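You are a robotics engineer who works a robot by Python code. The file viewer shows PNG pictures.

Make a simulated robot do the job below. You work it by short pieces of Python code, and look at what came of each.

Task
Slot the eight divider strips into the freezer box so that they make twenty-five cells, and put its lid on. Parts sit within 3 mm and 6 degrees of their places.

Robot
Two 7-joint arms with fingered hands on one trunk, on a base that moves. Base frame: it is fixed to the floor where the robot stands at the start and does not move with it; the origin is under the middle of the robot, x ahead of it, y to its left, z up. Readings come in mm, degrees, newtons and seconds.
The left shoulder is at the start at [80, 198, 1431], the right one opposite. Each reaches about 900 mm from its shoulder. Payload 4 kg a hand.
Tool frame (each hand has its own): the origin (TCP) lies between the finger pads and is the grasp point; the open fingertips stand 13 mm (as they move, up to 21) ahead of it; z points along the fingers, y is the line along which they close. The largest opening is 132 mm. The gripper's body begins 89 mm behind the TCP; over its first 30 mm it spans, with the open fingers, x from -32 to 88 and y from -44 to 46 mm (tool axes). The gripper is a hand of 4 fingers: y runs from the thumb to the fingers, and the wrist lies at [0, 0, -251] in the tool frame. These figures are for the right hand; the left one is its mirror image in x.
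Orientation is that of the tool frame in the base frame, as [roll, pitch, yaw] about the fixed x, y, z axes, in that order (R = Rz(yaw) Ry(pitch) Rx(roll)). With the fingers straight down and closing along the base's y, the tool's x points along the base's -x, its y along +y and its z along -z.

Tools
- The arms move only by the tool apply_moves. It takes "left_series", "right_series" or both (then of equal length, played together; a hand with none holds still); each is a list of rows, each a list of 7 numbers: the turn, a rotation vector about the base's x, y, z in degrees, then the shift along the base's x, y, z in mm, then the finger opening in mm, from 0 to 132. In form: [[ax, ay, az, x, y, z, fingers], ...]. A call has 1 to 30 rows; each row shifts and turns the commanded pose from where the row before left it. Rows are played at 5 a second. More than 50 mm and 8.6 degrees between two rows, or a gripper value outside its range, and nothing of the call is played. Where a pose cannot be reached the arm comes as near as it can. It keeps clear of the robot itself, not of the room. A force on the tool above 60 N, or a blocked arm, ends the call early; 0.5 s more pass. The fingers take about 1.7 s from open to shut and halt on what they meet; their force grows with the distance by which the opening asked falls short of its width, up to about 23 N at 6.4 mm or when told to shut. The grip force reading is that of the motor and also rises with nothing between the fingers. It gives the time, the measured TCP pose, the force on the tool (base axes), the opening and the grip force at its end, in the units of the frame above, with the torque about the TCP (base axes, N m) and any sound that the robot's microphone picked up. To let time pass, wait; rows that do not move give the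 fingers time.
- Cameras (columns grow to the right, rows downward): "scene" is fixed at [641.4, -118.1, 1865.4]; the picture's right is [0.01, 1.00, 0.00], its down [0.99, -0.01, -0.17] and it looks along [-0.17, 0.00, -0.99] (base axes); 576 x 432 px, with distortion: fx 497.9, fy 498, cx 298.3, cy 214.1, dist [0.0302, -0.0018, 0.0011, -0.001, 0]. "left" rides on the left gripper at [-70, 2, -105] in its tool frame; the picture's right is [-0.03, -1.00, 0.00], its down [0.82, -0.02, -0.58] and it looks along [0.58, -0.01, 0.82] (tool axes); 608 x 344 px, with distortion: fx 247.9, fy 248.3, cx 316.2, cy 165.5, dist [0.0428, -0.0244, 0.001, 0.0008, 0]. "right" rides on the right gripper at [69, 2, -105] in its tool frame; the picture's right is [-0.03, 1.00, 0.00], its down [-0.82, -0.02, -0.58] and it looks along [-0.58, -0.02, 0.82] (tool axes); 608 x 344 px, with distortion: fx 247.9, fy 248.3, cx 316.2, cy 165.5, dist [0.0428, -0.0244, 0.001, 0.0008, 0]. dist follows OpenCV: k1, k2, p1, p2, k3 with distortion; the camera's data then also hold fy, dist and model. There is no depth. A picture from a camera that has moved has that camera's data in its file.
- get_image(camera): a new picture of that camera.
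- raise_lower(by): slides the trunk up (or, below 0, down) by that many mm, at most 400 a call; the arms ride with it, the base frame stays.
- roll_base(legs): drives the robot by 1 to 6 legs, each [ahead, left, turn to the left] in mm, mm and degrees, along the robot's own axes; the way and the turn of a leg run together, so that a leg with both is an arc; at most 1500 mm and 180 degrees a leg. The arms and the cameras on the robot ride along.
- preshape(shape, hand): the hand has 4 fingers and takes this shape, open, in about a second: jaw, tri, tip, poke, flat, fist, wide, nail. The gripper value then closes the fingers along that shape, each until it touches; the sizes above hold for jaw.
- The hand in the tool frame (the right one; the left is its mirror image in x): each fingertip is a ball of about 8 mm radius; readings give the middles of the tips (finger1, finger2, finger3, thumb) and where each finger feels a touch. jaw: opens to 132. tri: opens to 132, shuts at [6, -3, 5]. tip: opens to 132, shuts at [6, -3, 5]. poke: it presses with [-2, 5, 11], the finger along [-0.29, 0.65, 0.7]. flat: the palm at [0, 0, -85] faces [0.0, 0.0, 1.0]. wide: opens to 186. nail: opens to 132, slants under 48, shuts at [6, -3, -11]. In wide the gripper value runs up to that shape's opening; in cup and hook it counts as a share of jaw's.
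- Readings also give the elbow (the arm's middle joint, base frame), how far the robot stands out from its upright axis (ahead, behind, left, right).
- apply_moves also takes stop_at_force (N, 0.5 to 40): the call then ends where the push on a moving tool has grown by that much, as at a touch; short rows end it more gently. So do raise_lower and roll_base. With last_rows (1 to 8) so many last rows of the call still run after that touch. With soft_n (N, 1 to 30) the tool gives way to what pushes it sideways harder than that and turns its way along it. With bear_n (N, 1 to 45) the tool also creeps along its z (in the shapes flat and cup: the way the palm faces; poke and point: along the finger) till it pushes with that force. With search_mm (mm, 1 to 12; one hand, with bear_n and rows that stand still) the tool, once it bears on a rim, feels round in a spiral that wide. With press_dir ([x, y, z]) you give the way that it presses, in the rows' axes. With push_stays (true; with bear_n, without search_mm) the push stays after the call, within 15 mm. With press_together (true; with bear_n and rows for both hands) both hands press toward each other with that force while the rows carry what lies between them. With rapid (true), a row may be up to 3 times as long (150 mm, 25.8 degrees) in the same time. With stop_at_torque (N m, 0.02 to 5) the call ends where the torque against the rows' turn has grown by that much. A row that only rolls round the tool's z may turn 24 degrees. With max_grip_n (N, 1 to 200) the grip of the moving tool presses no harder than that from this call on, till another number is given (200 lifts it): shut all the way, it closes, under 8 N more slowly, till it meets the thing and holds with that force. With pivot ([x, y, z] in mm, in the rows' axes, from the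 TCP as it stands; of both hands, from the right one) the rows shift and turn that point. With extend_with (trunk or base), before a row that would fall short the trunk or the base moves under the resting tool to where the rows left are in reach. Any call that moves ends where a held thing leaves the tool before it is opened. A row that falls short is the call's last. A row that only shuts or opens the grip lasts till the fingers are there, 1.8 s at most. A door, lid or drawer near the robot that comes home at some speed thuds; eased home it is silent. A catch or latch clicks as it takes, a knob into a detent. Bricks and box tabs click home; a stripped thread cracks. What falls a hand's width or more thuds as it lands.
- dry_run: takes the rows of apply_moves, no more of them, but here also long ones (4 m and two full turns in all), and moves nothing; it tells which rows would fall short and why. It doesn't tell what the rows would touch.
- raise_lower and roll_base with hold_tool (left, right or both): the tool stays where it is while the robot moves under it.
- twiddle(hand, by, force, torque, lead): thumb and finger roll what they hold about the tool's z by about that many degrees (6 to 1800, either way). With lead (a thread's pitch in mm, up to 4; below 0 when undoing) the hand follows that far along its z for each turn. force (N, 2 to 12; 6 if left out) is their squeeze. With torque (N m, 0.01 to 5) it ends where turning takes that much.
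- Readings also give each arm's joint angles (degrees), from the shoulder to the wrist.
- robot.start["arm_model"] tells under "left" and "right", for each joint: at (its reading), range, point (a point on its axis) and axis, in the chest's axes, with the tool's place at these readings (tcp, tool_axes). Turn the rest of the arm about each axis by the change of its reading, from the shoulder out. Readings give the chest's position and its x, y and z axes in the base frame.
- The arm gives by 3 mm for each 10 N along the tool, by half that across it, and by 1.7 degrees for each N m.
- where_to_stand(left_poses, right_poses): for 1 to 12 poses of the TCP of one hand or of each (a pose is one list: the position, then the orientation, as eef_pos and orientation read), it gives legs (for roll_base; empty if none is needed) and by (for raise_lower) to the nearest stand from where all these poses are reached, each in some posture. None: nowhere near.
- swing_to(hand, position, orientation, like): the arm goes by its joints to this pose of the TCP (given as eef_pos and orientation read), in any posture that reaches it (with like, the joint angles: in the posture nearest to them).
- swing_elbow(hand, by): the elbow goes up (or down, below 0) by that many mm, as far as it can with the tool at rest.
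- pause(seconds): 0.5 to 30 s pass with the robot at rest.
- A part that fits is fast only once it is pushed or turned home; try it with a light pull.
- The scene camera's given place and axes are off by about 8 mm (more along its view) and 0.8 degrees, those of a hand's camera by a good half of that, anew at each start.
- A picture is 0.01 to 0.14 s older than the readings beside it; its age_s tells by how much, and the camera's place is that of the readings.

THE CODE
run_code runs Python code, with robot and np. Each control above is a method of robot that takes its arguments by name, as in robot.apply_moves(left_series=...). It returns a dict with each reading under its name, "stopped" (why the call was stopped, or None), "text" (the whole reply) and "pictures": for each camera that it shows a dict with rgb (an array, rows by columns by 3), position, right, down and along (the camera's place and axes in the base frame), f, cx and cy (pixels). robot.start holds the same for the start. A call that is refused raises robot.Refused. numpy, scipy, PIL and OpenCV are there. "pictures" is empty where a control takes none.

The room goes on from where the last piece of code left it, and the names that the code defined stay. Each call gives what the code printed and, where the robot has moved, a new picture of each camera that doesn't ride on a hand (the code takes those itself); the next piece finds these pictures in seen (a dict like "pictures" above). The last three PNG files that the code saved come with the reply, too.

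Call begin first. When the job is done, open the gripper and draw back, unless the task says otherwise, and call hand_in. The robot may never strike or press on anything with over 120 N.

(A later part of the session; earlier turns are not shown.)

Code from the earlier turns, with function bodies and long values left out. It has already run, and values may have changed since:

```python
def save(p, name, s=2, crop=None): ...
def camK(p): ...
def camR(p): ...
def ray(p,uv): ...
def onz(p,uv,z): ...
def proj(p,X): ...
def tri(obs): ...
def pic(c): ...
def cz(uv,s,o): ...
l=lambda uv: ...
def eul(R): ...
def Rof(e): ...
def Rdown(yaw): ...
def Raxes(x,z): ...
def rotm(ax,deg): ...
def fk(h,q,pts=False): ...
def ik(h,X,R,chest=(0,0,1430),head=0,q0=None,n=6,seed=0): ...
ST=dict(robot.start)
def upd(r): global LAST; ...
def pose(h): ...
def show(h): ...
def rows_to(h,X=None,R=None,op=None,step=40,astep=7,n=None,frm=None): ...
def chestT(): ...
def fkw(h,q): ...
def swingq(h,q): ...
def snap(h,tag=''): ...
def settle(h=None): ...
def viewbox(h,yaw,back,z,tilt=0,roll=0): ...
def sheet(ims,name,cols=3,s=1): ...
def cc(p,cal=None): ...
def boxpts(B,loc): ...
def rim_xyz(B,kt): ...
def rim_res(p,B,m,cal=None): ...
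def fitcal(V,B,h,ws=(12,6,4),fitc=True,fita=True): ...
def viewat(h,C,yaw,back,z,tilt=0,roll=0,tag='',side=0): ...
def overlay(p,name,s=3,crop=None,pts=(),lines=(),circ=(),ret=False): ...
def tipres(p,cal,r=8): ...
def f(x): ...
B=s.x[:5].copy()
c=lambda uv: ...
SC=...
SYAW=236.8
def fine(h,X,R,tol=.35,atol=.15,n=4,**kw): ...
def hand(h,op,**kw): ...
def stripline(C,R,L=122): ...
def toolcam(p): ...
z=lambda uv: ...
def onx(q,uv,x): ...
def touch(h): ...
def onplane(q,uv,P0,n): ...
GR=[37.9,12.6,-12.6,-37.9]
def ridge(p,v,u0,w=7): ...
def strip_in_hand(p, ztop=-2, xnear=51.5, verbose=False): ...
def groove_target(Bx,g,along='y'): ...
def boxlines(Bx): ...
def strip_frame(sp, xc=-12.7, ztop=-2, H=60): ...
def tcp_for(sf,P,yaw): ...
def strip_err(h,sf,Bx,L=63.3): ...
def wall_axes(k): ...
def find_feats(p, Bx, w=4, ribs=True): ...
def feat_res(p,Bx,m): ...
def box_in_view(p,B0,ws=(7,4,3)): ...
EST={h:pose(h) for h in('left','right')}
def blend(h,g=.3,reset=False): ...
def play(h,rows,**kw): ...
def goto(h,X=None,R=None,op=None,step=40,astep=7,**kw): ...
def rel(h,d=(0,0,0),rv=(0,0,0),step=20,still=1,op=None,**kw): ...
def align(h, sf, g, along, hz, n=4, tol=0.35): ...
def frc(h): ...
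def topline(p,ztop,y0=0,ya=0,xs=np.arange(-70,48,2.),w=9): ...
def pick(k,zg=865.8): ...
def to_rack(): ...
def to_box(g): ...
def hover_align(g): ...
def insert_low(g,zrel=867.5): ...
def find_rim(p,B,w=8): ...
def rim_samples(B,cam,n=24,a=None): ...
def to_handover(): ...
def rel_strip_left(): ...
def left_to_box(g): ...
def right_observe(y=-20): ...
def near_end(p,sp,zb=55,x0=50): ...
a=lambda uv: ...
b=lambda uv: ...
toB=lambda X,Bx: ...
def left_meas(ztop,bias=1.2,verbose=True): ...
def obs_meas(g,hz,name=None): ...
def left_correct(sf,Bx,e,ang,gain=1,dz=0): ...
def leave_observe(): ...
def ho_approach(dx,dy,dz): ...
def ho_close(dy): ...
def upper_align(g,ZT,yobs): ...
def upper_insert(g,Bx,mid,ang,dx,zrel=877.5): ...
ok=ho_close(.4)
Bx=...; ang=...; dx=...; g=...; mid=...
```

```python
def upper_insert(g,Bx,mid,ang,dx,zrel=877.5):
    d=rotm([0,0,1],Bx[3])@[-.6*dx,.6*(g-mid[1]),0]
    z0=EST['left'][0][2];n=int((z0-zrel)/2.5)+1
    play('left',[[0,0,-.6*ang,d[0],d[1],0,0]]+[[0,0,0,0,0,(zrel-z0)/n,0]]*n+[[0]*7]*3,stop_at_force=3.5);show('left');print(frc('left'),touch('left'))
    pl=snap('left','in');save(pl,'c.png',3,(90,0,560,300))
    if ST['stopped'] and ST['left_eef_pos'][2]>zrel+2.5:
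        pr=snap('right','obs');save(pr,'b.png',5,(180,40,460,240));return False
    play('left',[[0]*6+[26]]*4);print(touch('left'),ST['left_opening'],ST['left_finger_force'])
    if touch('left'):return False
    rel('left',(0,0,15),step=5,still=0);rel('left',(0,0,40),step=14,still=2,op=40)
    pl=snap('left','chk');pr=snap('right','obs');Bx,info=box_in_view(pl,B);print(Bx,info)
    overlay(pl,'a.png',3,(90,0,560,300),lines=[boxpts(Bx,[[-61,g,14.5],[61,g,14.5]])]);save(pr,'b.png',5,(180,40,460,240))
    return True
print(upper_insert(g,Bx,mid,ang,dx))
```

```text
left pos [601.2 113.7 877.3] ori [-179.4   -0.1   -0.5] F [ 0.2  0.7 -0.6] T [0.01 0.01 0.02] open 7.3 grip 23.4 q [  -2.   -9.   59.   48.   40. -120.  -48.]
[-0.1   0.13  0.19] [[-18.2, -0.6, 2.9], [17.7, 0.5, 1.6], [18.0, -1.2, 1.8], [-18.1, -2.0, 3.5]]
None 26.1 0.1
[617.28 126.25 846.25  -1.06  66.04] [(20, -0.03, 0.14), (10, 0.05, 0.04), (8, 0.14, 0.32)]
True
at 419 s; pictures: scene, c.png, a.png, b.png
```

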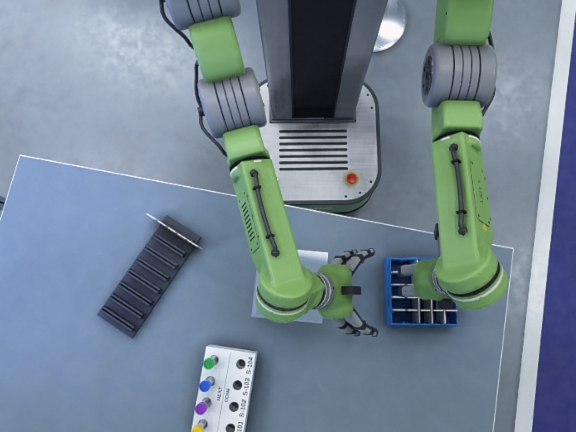

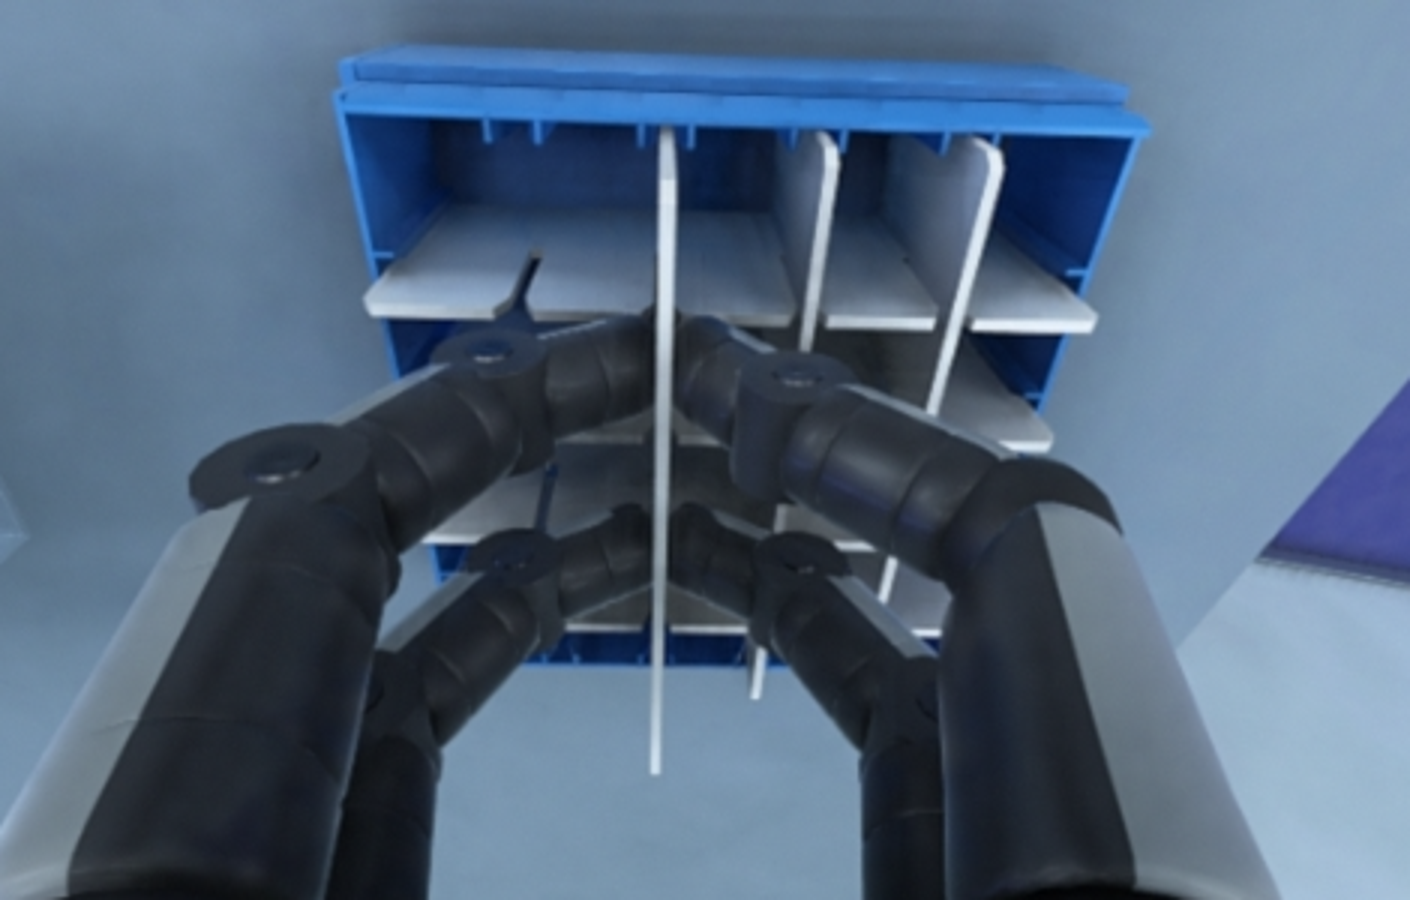

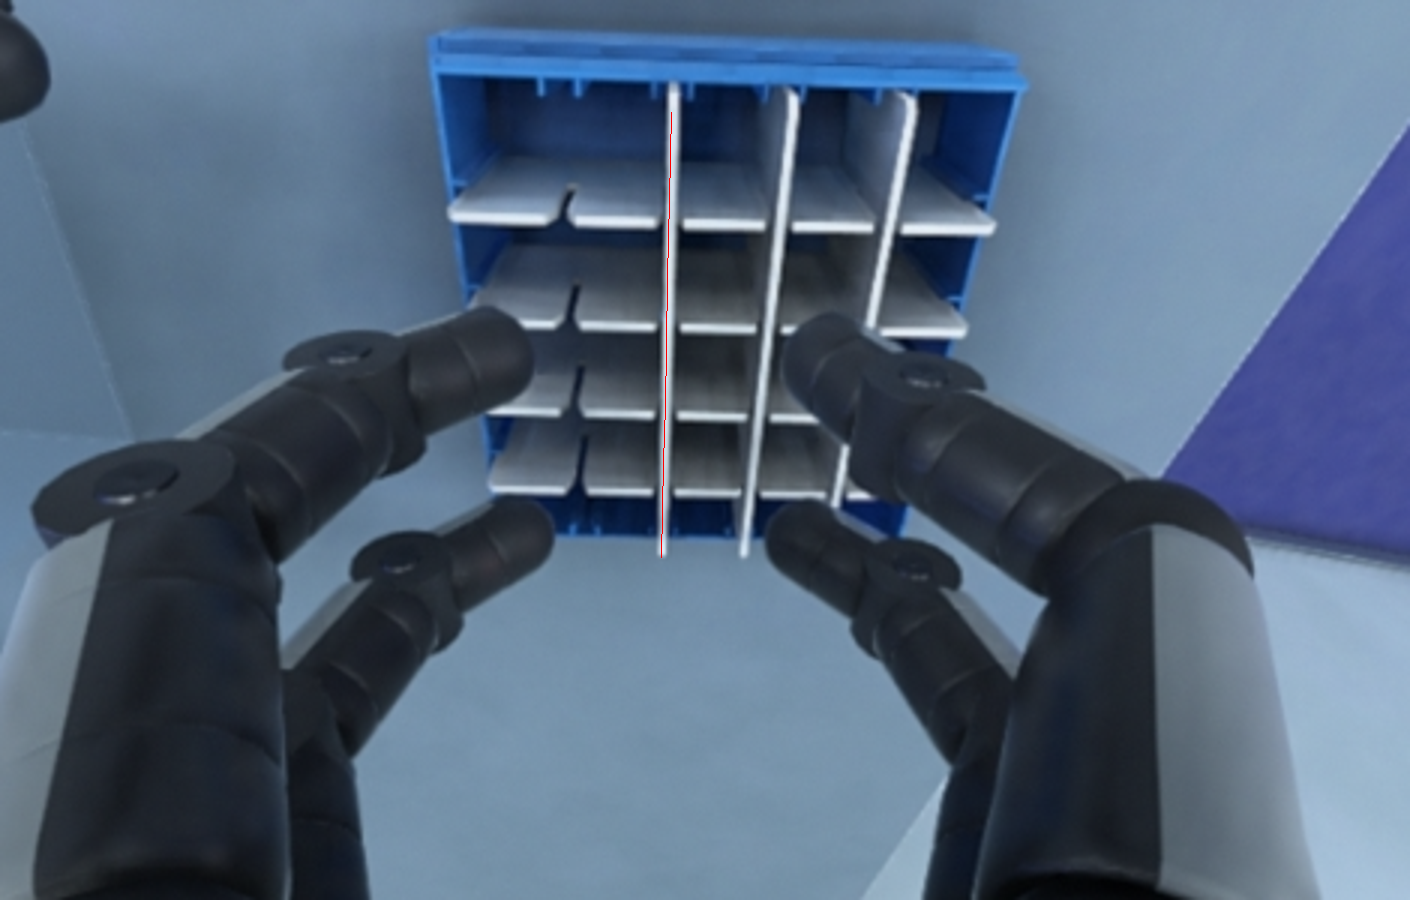

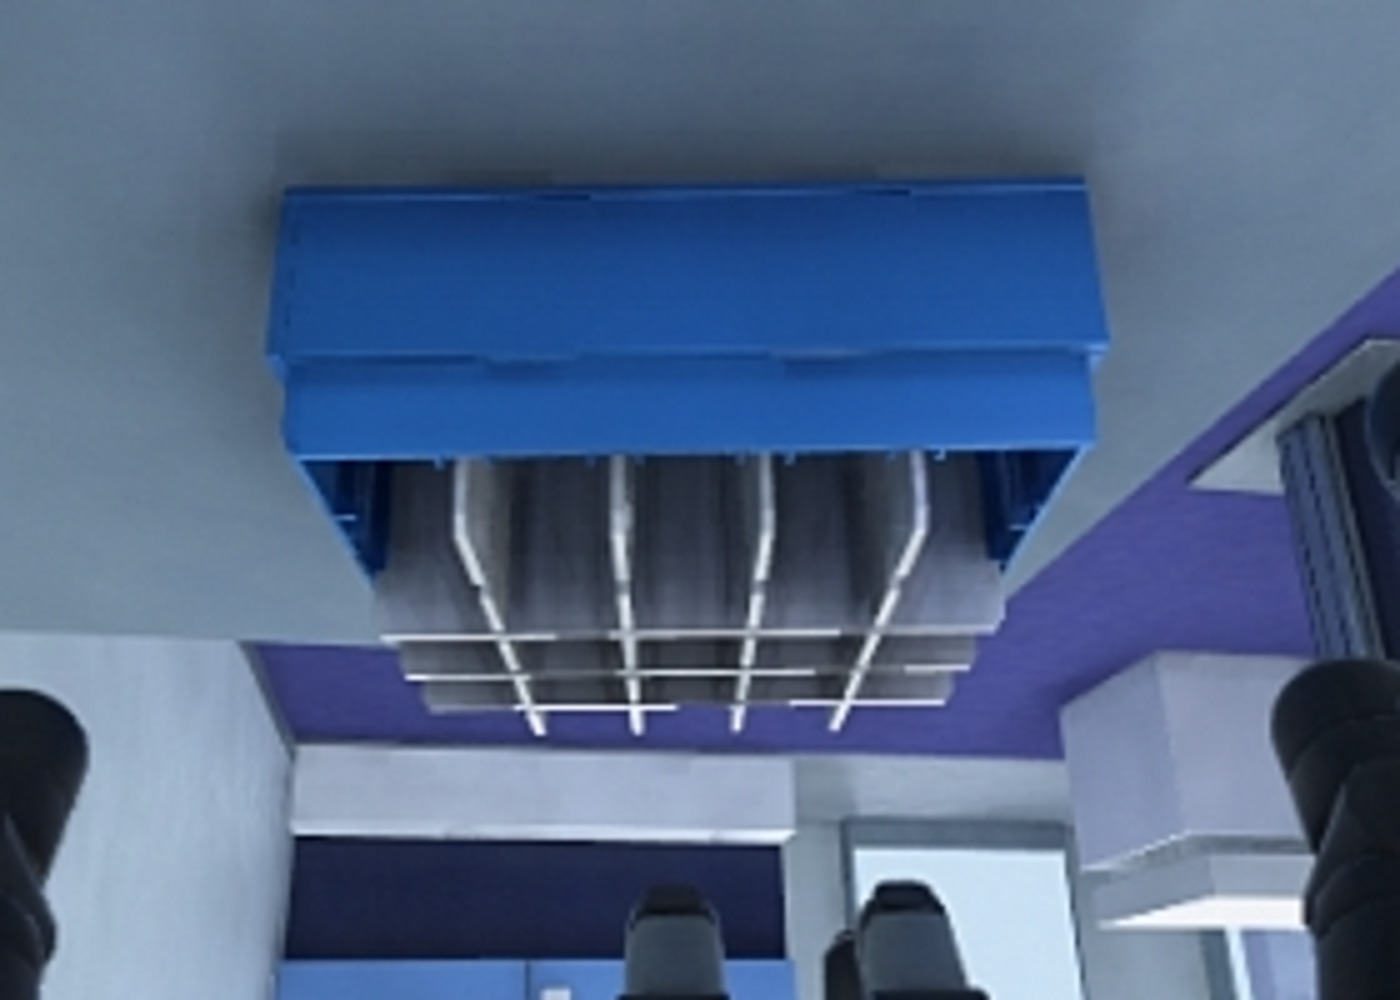

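```python
leave_observe()
ok=pick(1,865.0);print(ok)
if ok:
    print(to_handover())
    pl=snap('left','ho');save(pl,'a.png',4,(160,0,470,290));save(pic('scene'),'b.png',8,(290,205,400,320))
    print([round(ridge(pl,v,309,12)[0],1) for v in (50,60,70,80)],rel_strip_left())
```

```text
hover y0 1.45 yaw 0.94 n 52
right pos [ 481.  -392.   864.4] ori [-179.8    0.  -122.2] F [-0.2 -0.6 -0.3] T [-0.04 -0.02 -0.01] open 7.5 grip 0.0 q [  22.  -27.   53.   76.   45. -127. -125.]
None
22.8 [[18.4, 0.8, 4.0], [-18.2, 0.7, 3.7], [-18.6, -1.0, 4.4], [17.5, -1.1, 4.1]]
right pos [ 482.3 -392.5  982.4] ori [-179.7    0.  -122.3] F [-0.6 -0.1 -1. ] T [ 0.   -0.02  0.  ] open 0.3 grip 22.8 q [  22.  -36.   80.   71.   62. -150. -107.]
True
right pos [ 562.5  -99.5 1058.3] ori [ 90.1  -0.1 180. ] F [0.3 0.  0.5] T [-0.03 -0.01 -0.02] open 0.3 grip 23.0 q [  12.  -18.   74.   24.  133. -127.  -56.]
left pos [ 561.2   -5.1 1060.4] ori [90.3  0.   0.3] F [ 0.2 -0.8  0.6] T [-0.02  0.03  0.02] open 20.7 grip 0.0 q [  17.  -16.   77.   16.  136. -135.  -53.]
[89.6, -69.2, 1376.8]
True
[np.float64(313.5), np.float64(313.5), np.float64(313.5), np.float64(313.4)] [array([-47.42,   0.74,  34.43]), array([75.18, -0.63, 34.65])]
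at 445 s; pictures: scene, a.png, b.png
```

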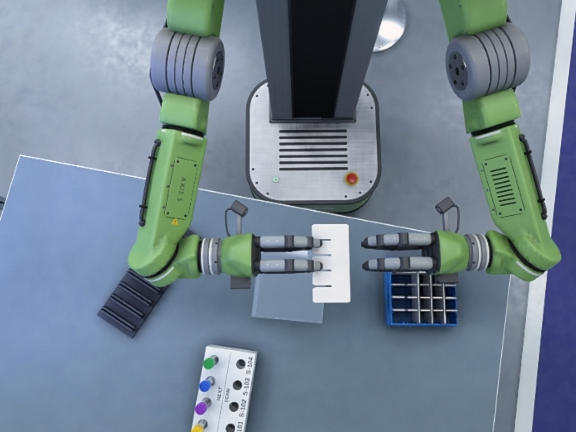

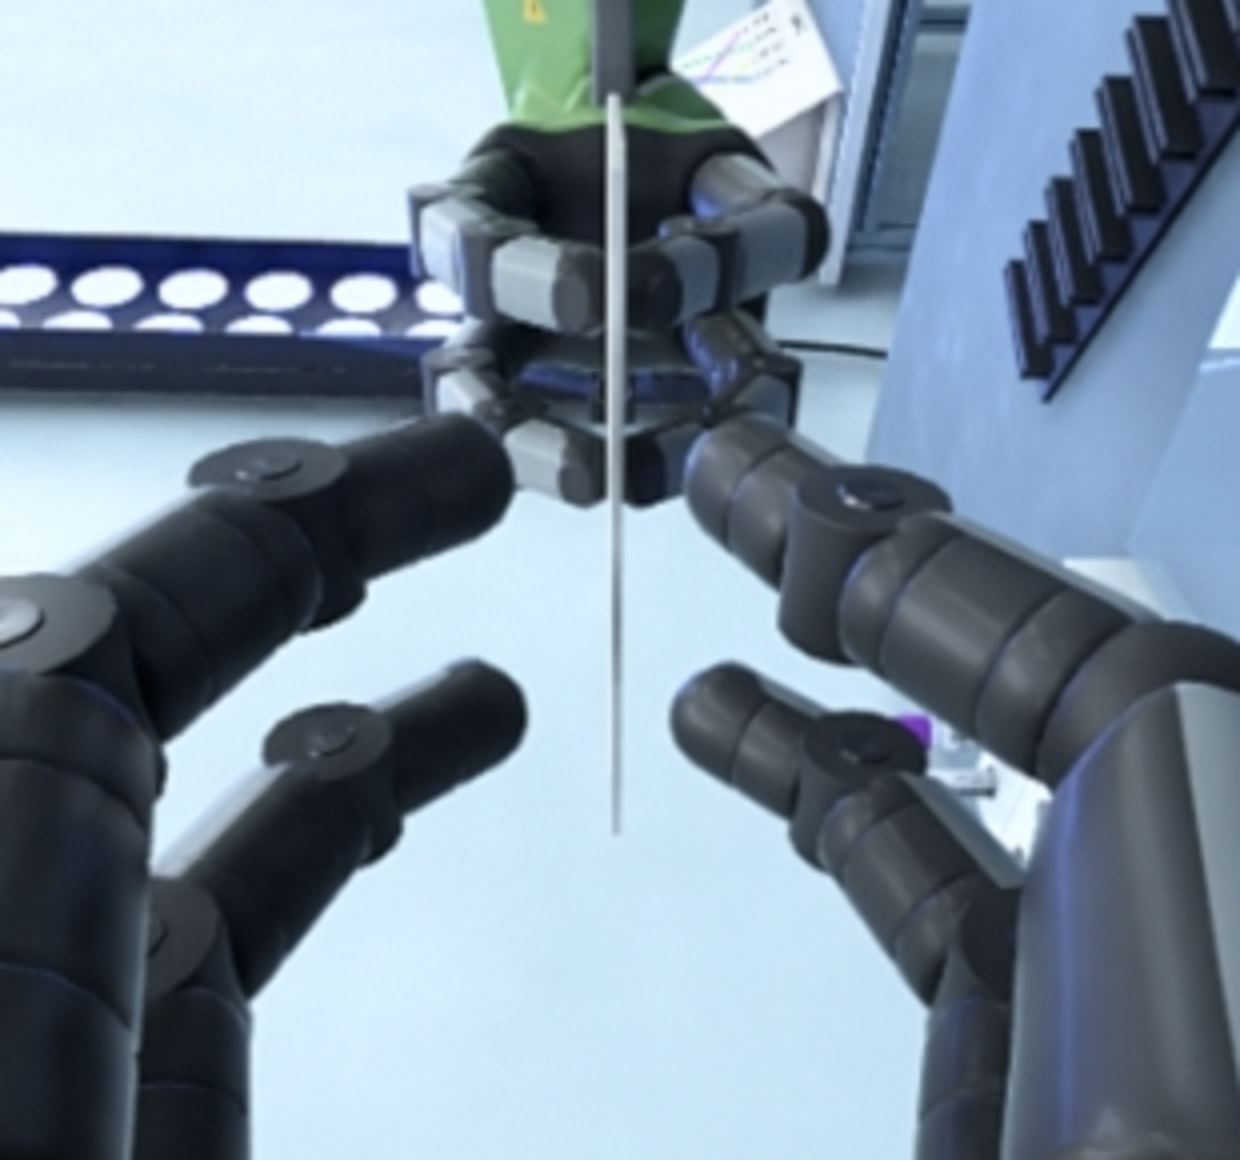

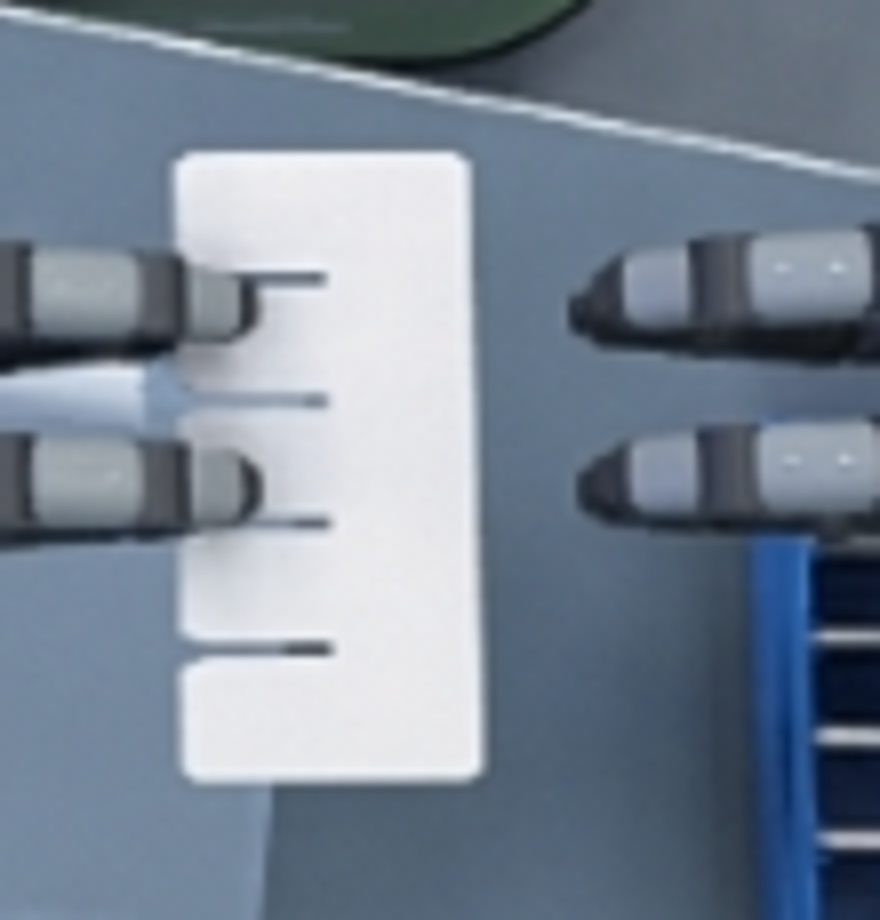

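```python
u_=ho_approach(-1,-1.7,42)
```

```text
left pos [ 559.   -46.8 1057.9] ori [90.3  0.   0.2] F [-0.1 -0.3  0.4] T [ 0.03  0.02 -0.01] open 20.7 grip 0.1 q [  11.  -20.   77.   20.  132. -125.  -58.]
None
strip column [307.9 308.  307.9 308. ]
at 447 s; pictures: scene, a.png, b.png
```

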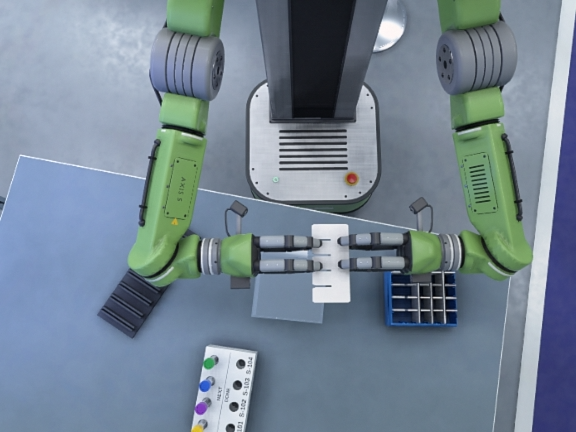

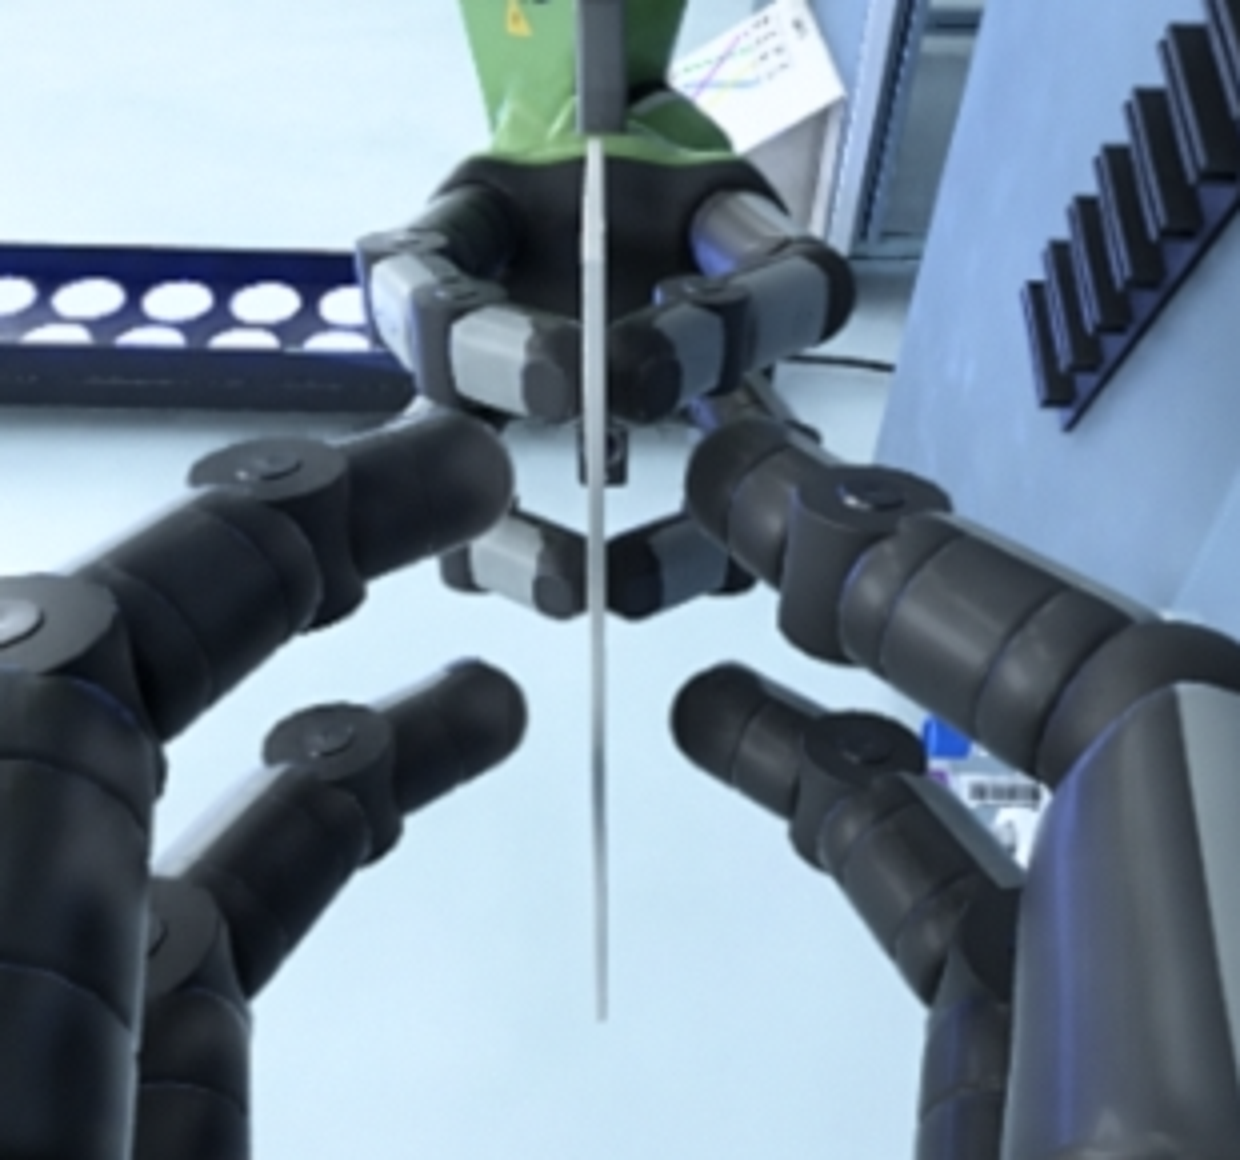

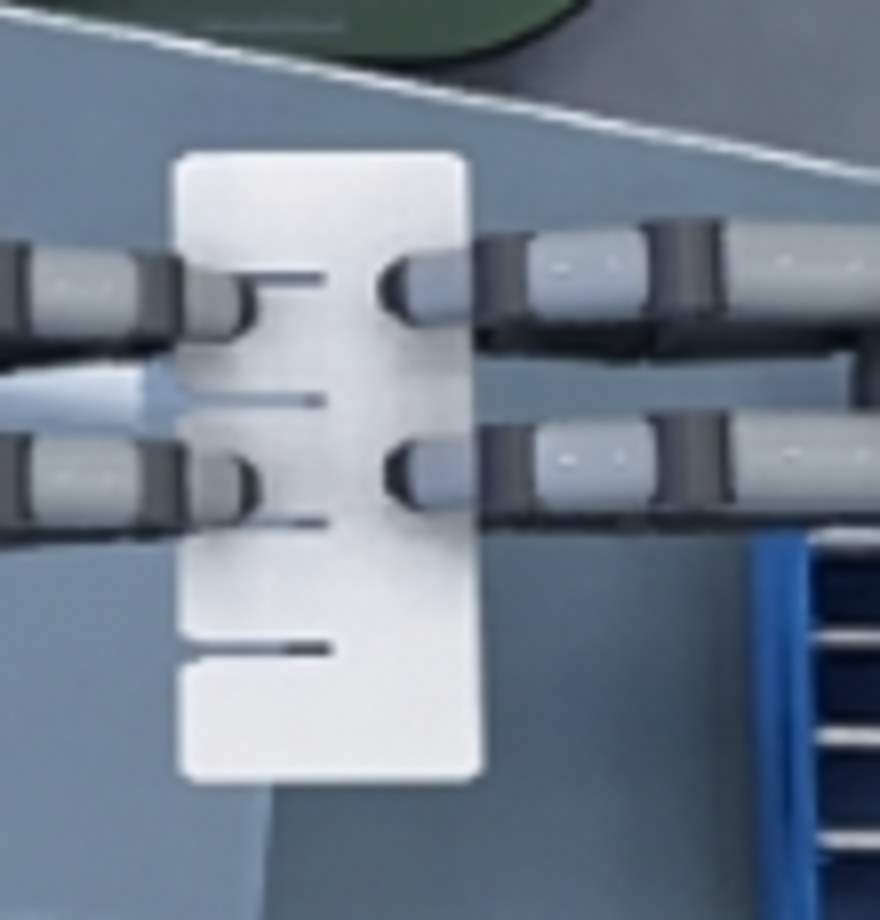

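```python
ok=ho_close(.3);print(ok)
if ok:
    g=GR[3];ZT=-4.5;sf,Bx,mid,ang,dx=upper_align(g,ZT,-28)
```

```text
left pos [ 560.   -47.7 1059.8] ori [90.3  0.   0.2] F [ 0.6 -0.5 -1. ] T [ 0.01 -0.03  0.02] open 0.0 grip 22.7 q [  11.  -20.   77.   20.  132. -125.  -58.]
[[-18.0, 1.4, 3.9], [18.1, 0.2, 4.9], [18.2, -0.4, 4.0], [-18.5, 0.0, 5.2]]
True
left pos [600.   88.  934.5] ori [179.8   0.2  -1. ] F [ 0.6 -0.1 -1. ] T [0.02 0.03 0.01] open 0.0 grip 23.1 q [  -5.  -12.   70.   45.   47. -130.  -39.]
right pos [617.9 -26.9 905.2] ori [179.7  34.9 -90.3] F [0.7 0.5 0.1] T [-0.04  0.03 -0.01] open 131.8 grip 0.1 q [ -12.    2.   43.   51.   68. -107. -132.]
strip y0 1.35 yaw -0.51 roll 0.50 n 49 16
  xn -49.94 mid [ -2.14 -38.84  33.24] yaw 0.76 [617.32 125.09 846.01  -1.26] [9, 10, 6]
strip y0 -0.64 yaw -0.82 roll 0.18 n 50 16
  xn -50.21 mid [  0.41 -38.09  20.32] yaw -0.07 [617.45 126.52 846.72  -1.1 ] [9, 10, 7]
  obs slots [ 0.18 -0.04 -0.46 -0.89] lower [-0.81 -0.97 -0.27 -0.16] diff 0.30 [616.12 130.56 847.23  -1.93]
at 465 s; pictures: scene, c.png, b.png, a.png
```

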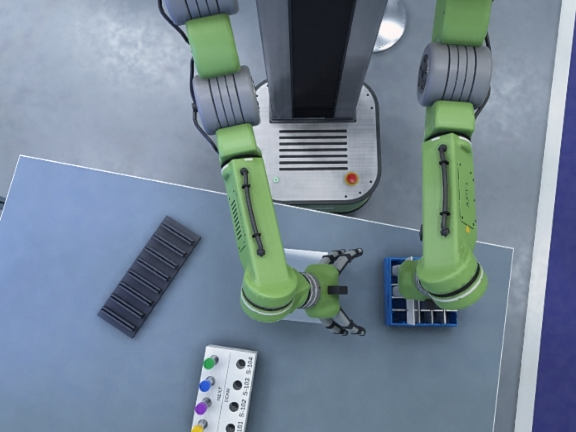

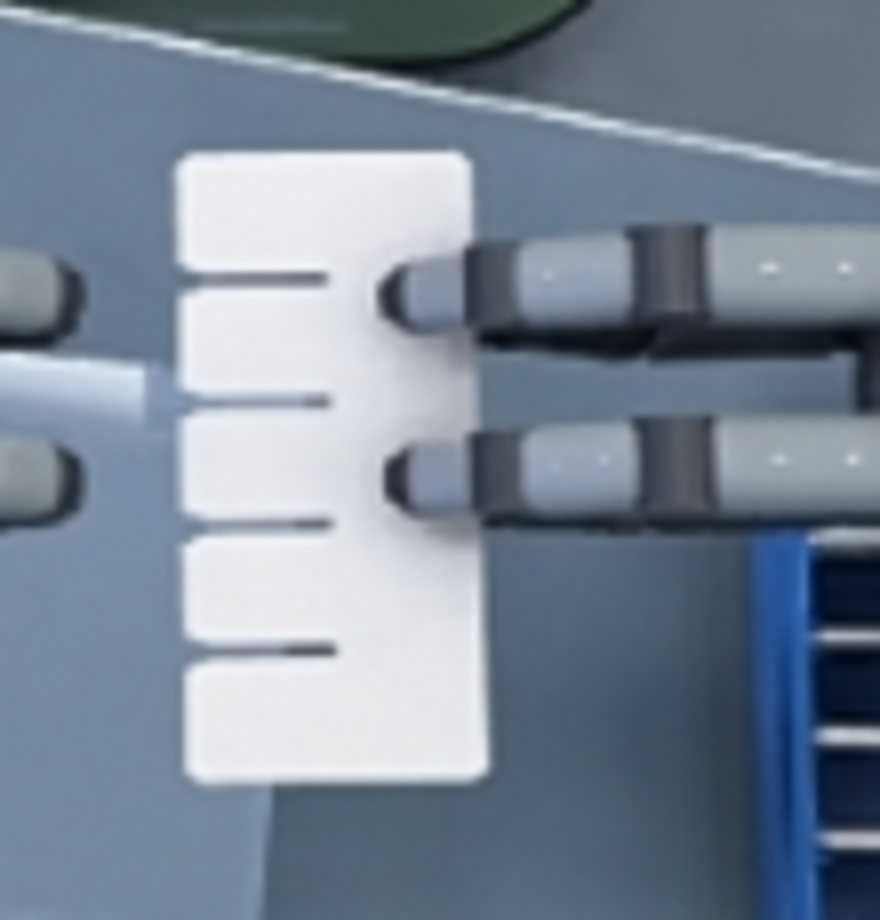

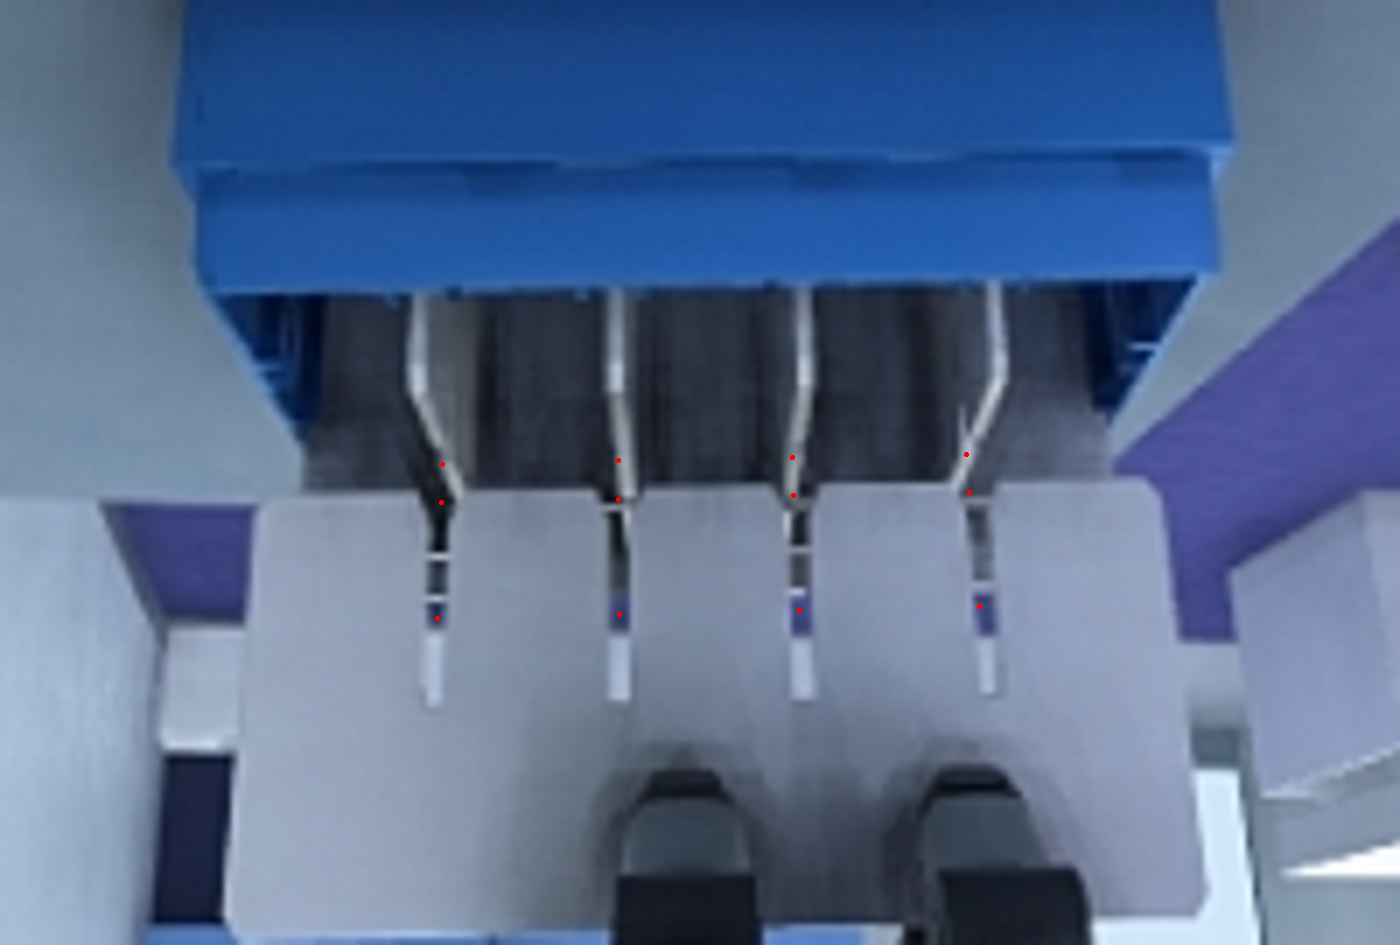

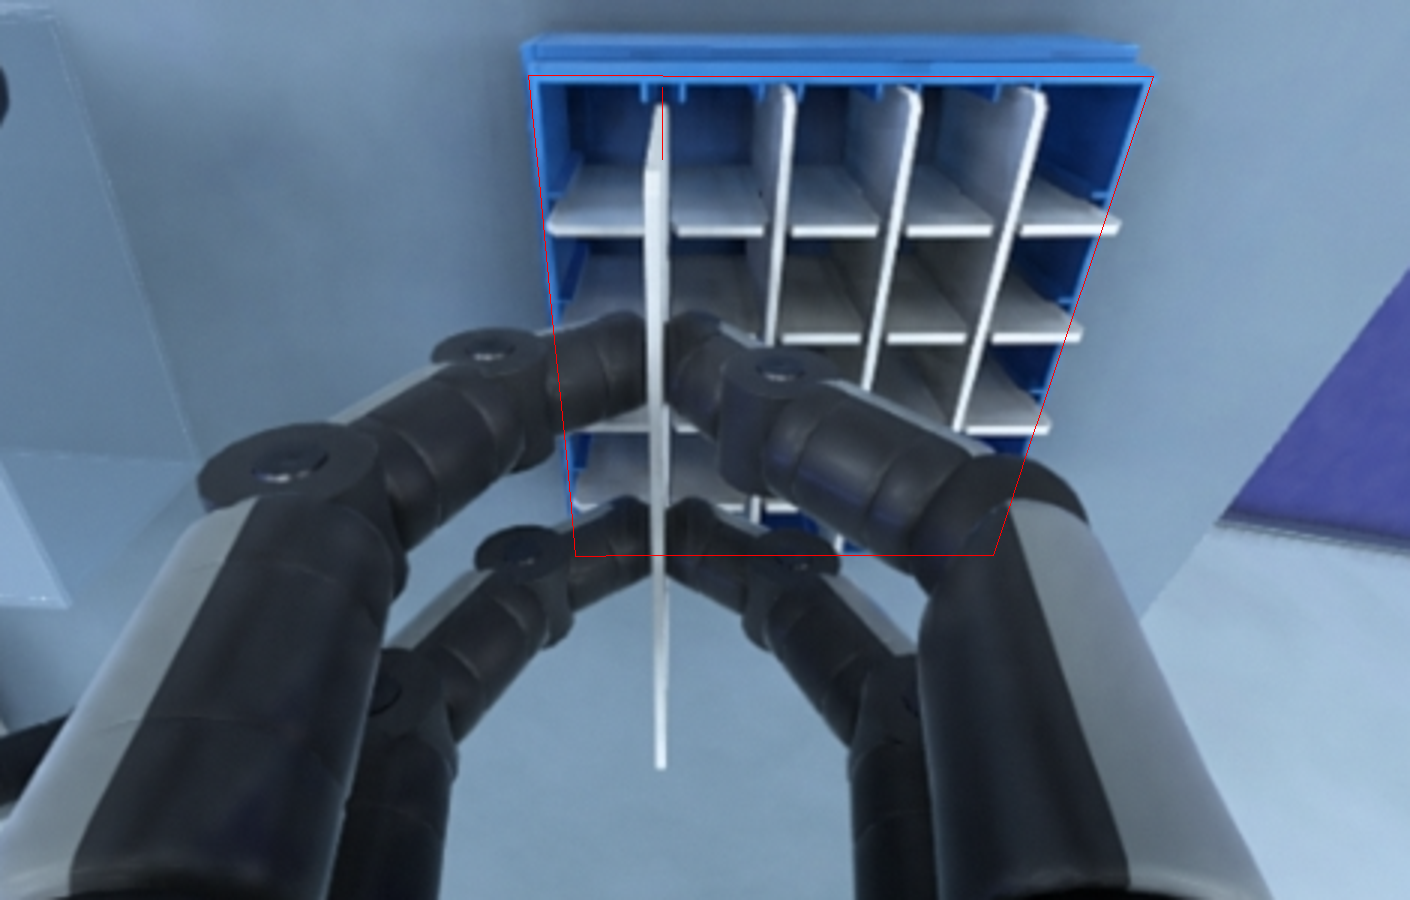

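```python
print(upper_insert(g,Bx,mid,ang,dx))
```

```text
left pos [603.4  88.  878.4] ori [-179.5   -0.1   -2. ] F [0.2 0.2 0.5] T [-0.02  0.04  0.  ] open 0.0 grip 23.4 q [  -5.   -9.   61.   44.   39. -118.  -47.]
[-0.01 -0.05  0.22] [[-17.7, 0.8, 4.4], [18.2, 1.0, 3.9], [17.6, -1.2, 4.3], [-18.0, -0.9, 5.1]]
None 26.0 0.1
[616.66 125.85 846.08  -1.01  66.04] [(10, -0.0, 0.11), (10, 0.08, 0.09), (7, 0.16, 0.33)]
True
at 474 s; pictures: scene, c.png, a.png, b.png
```

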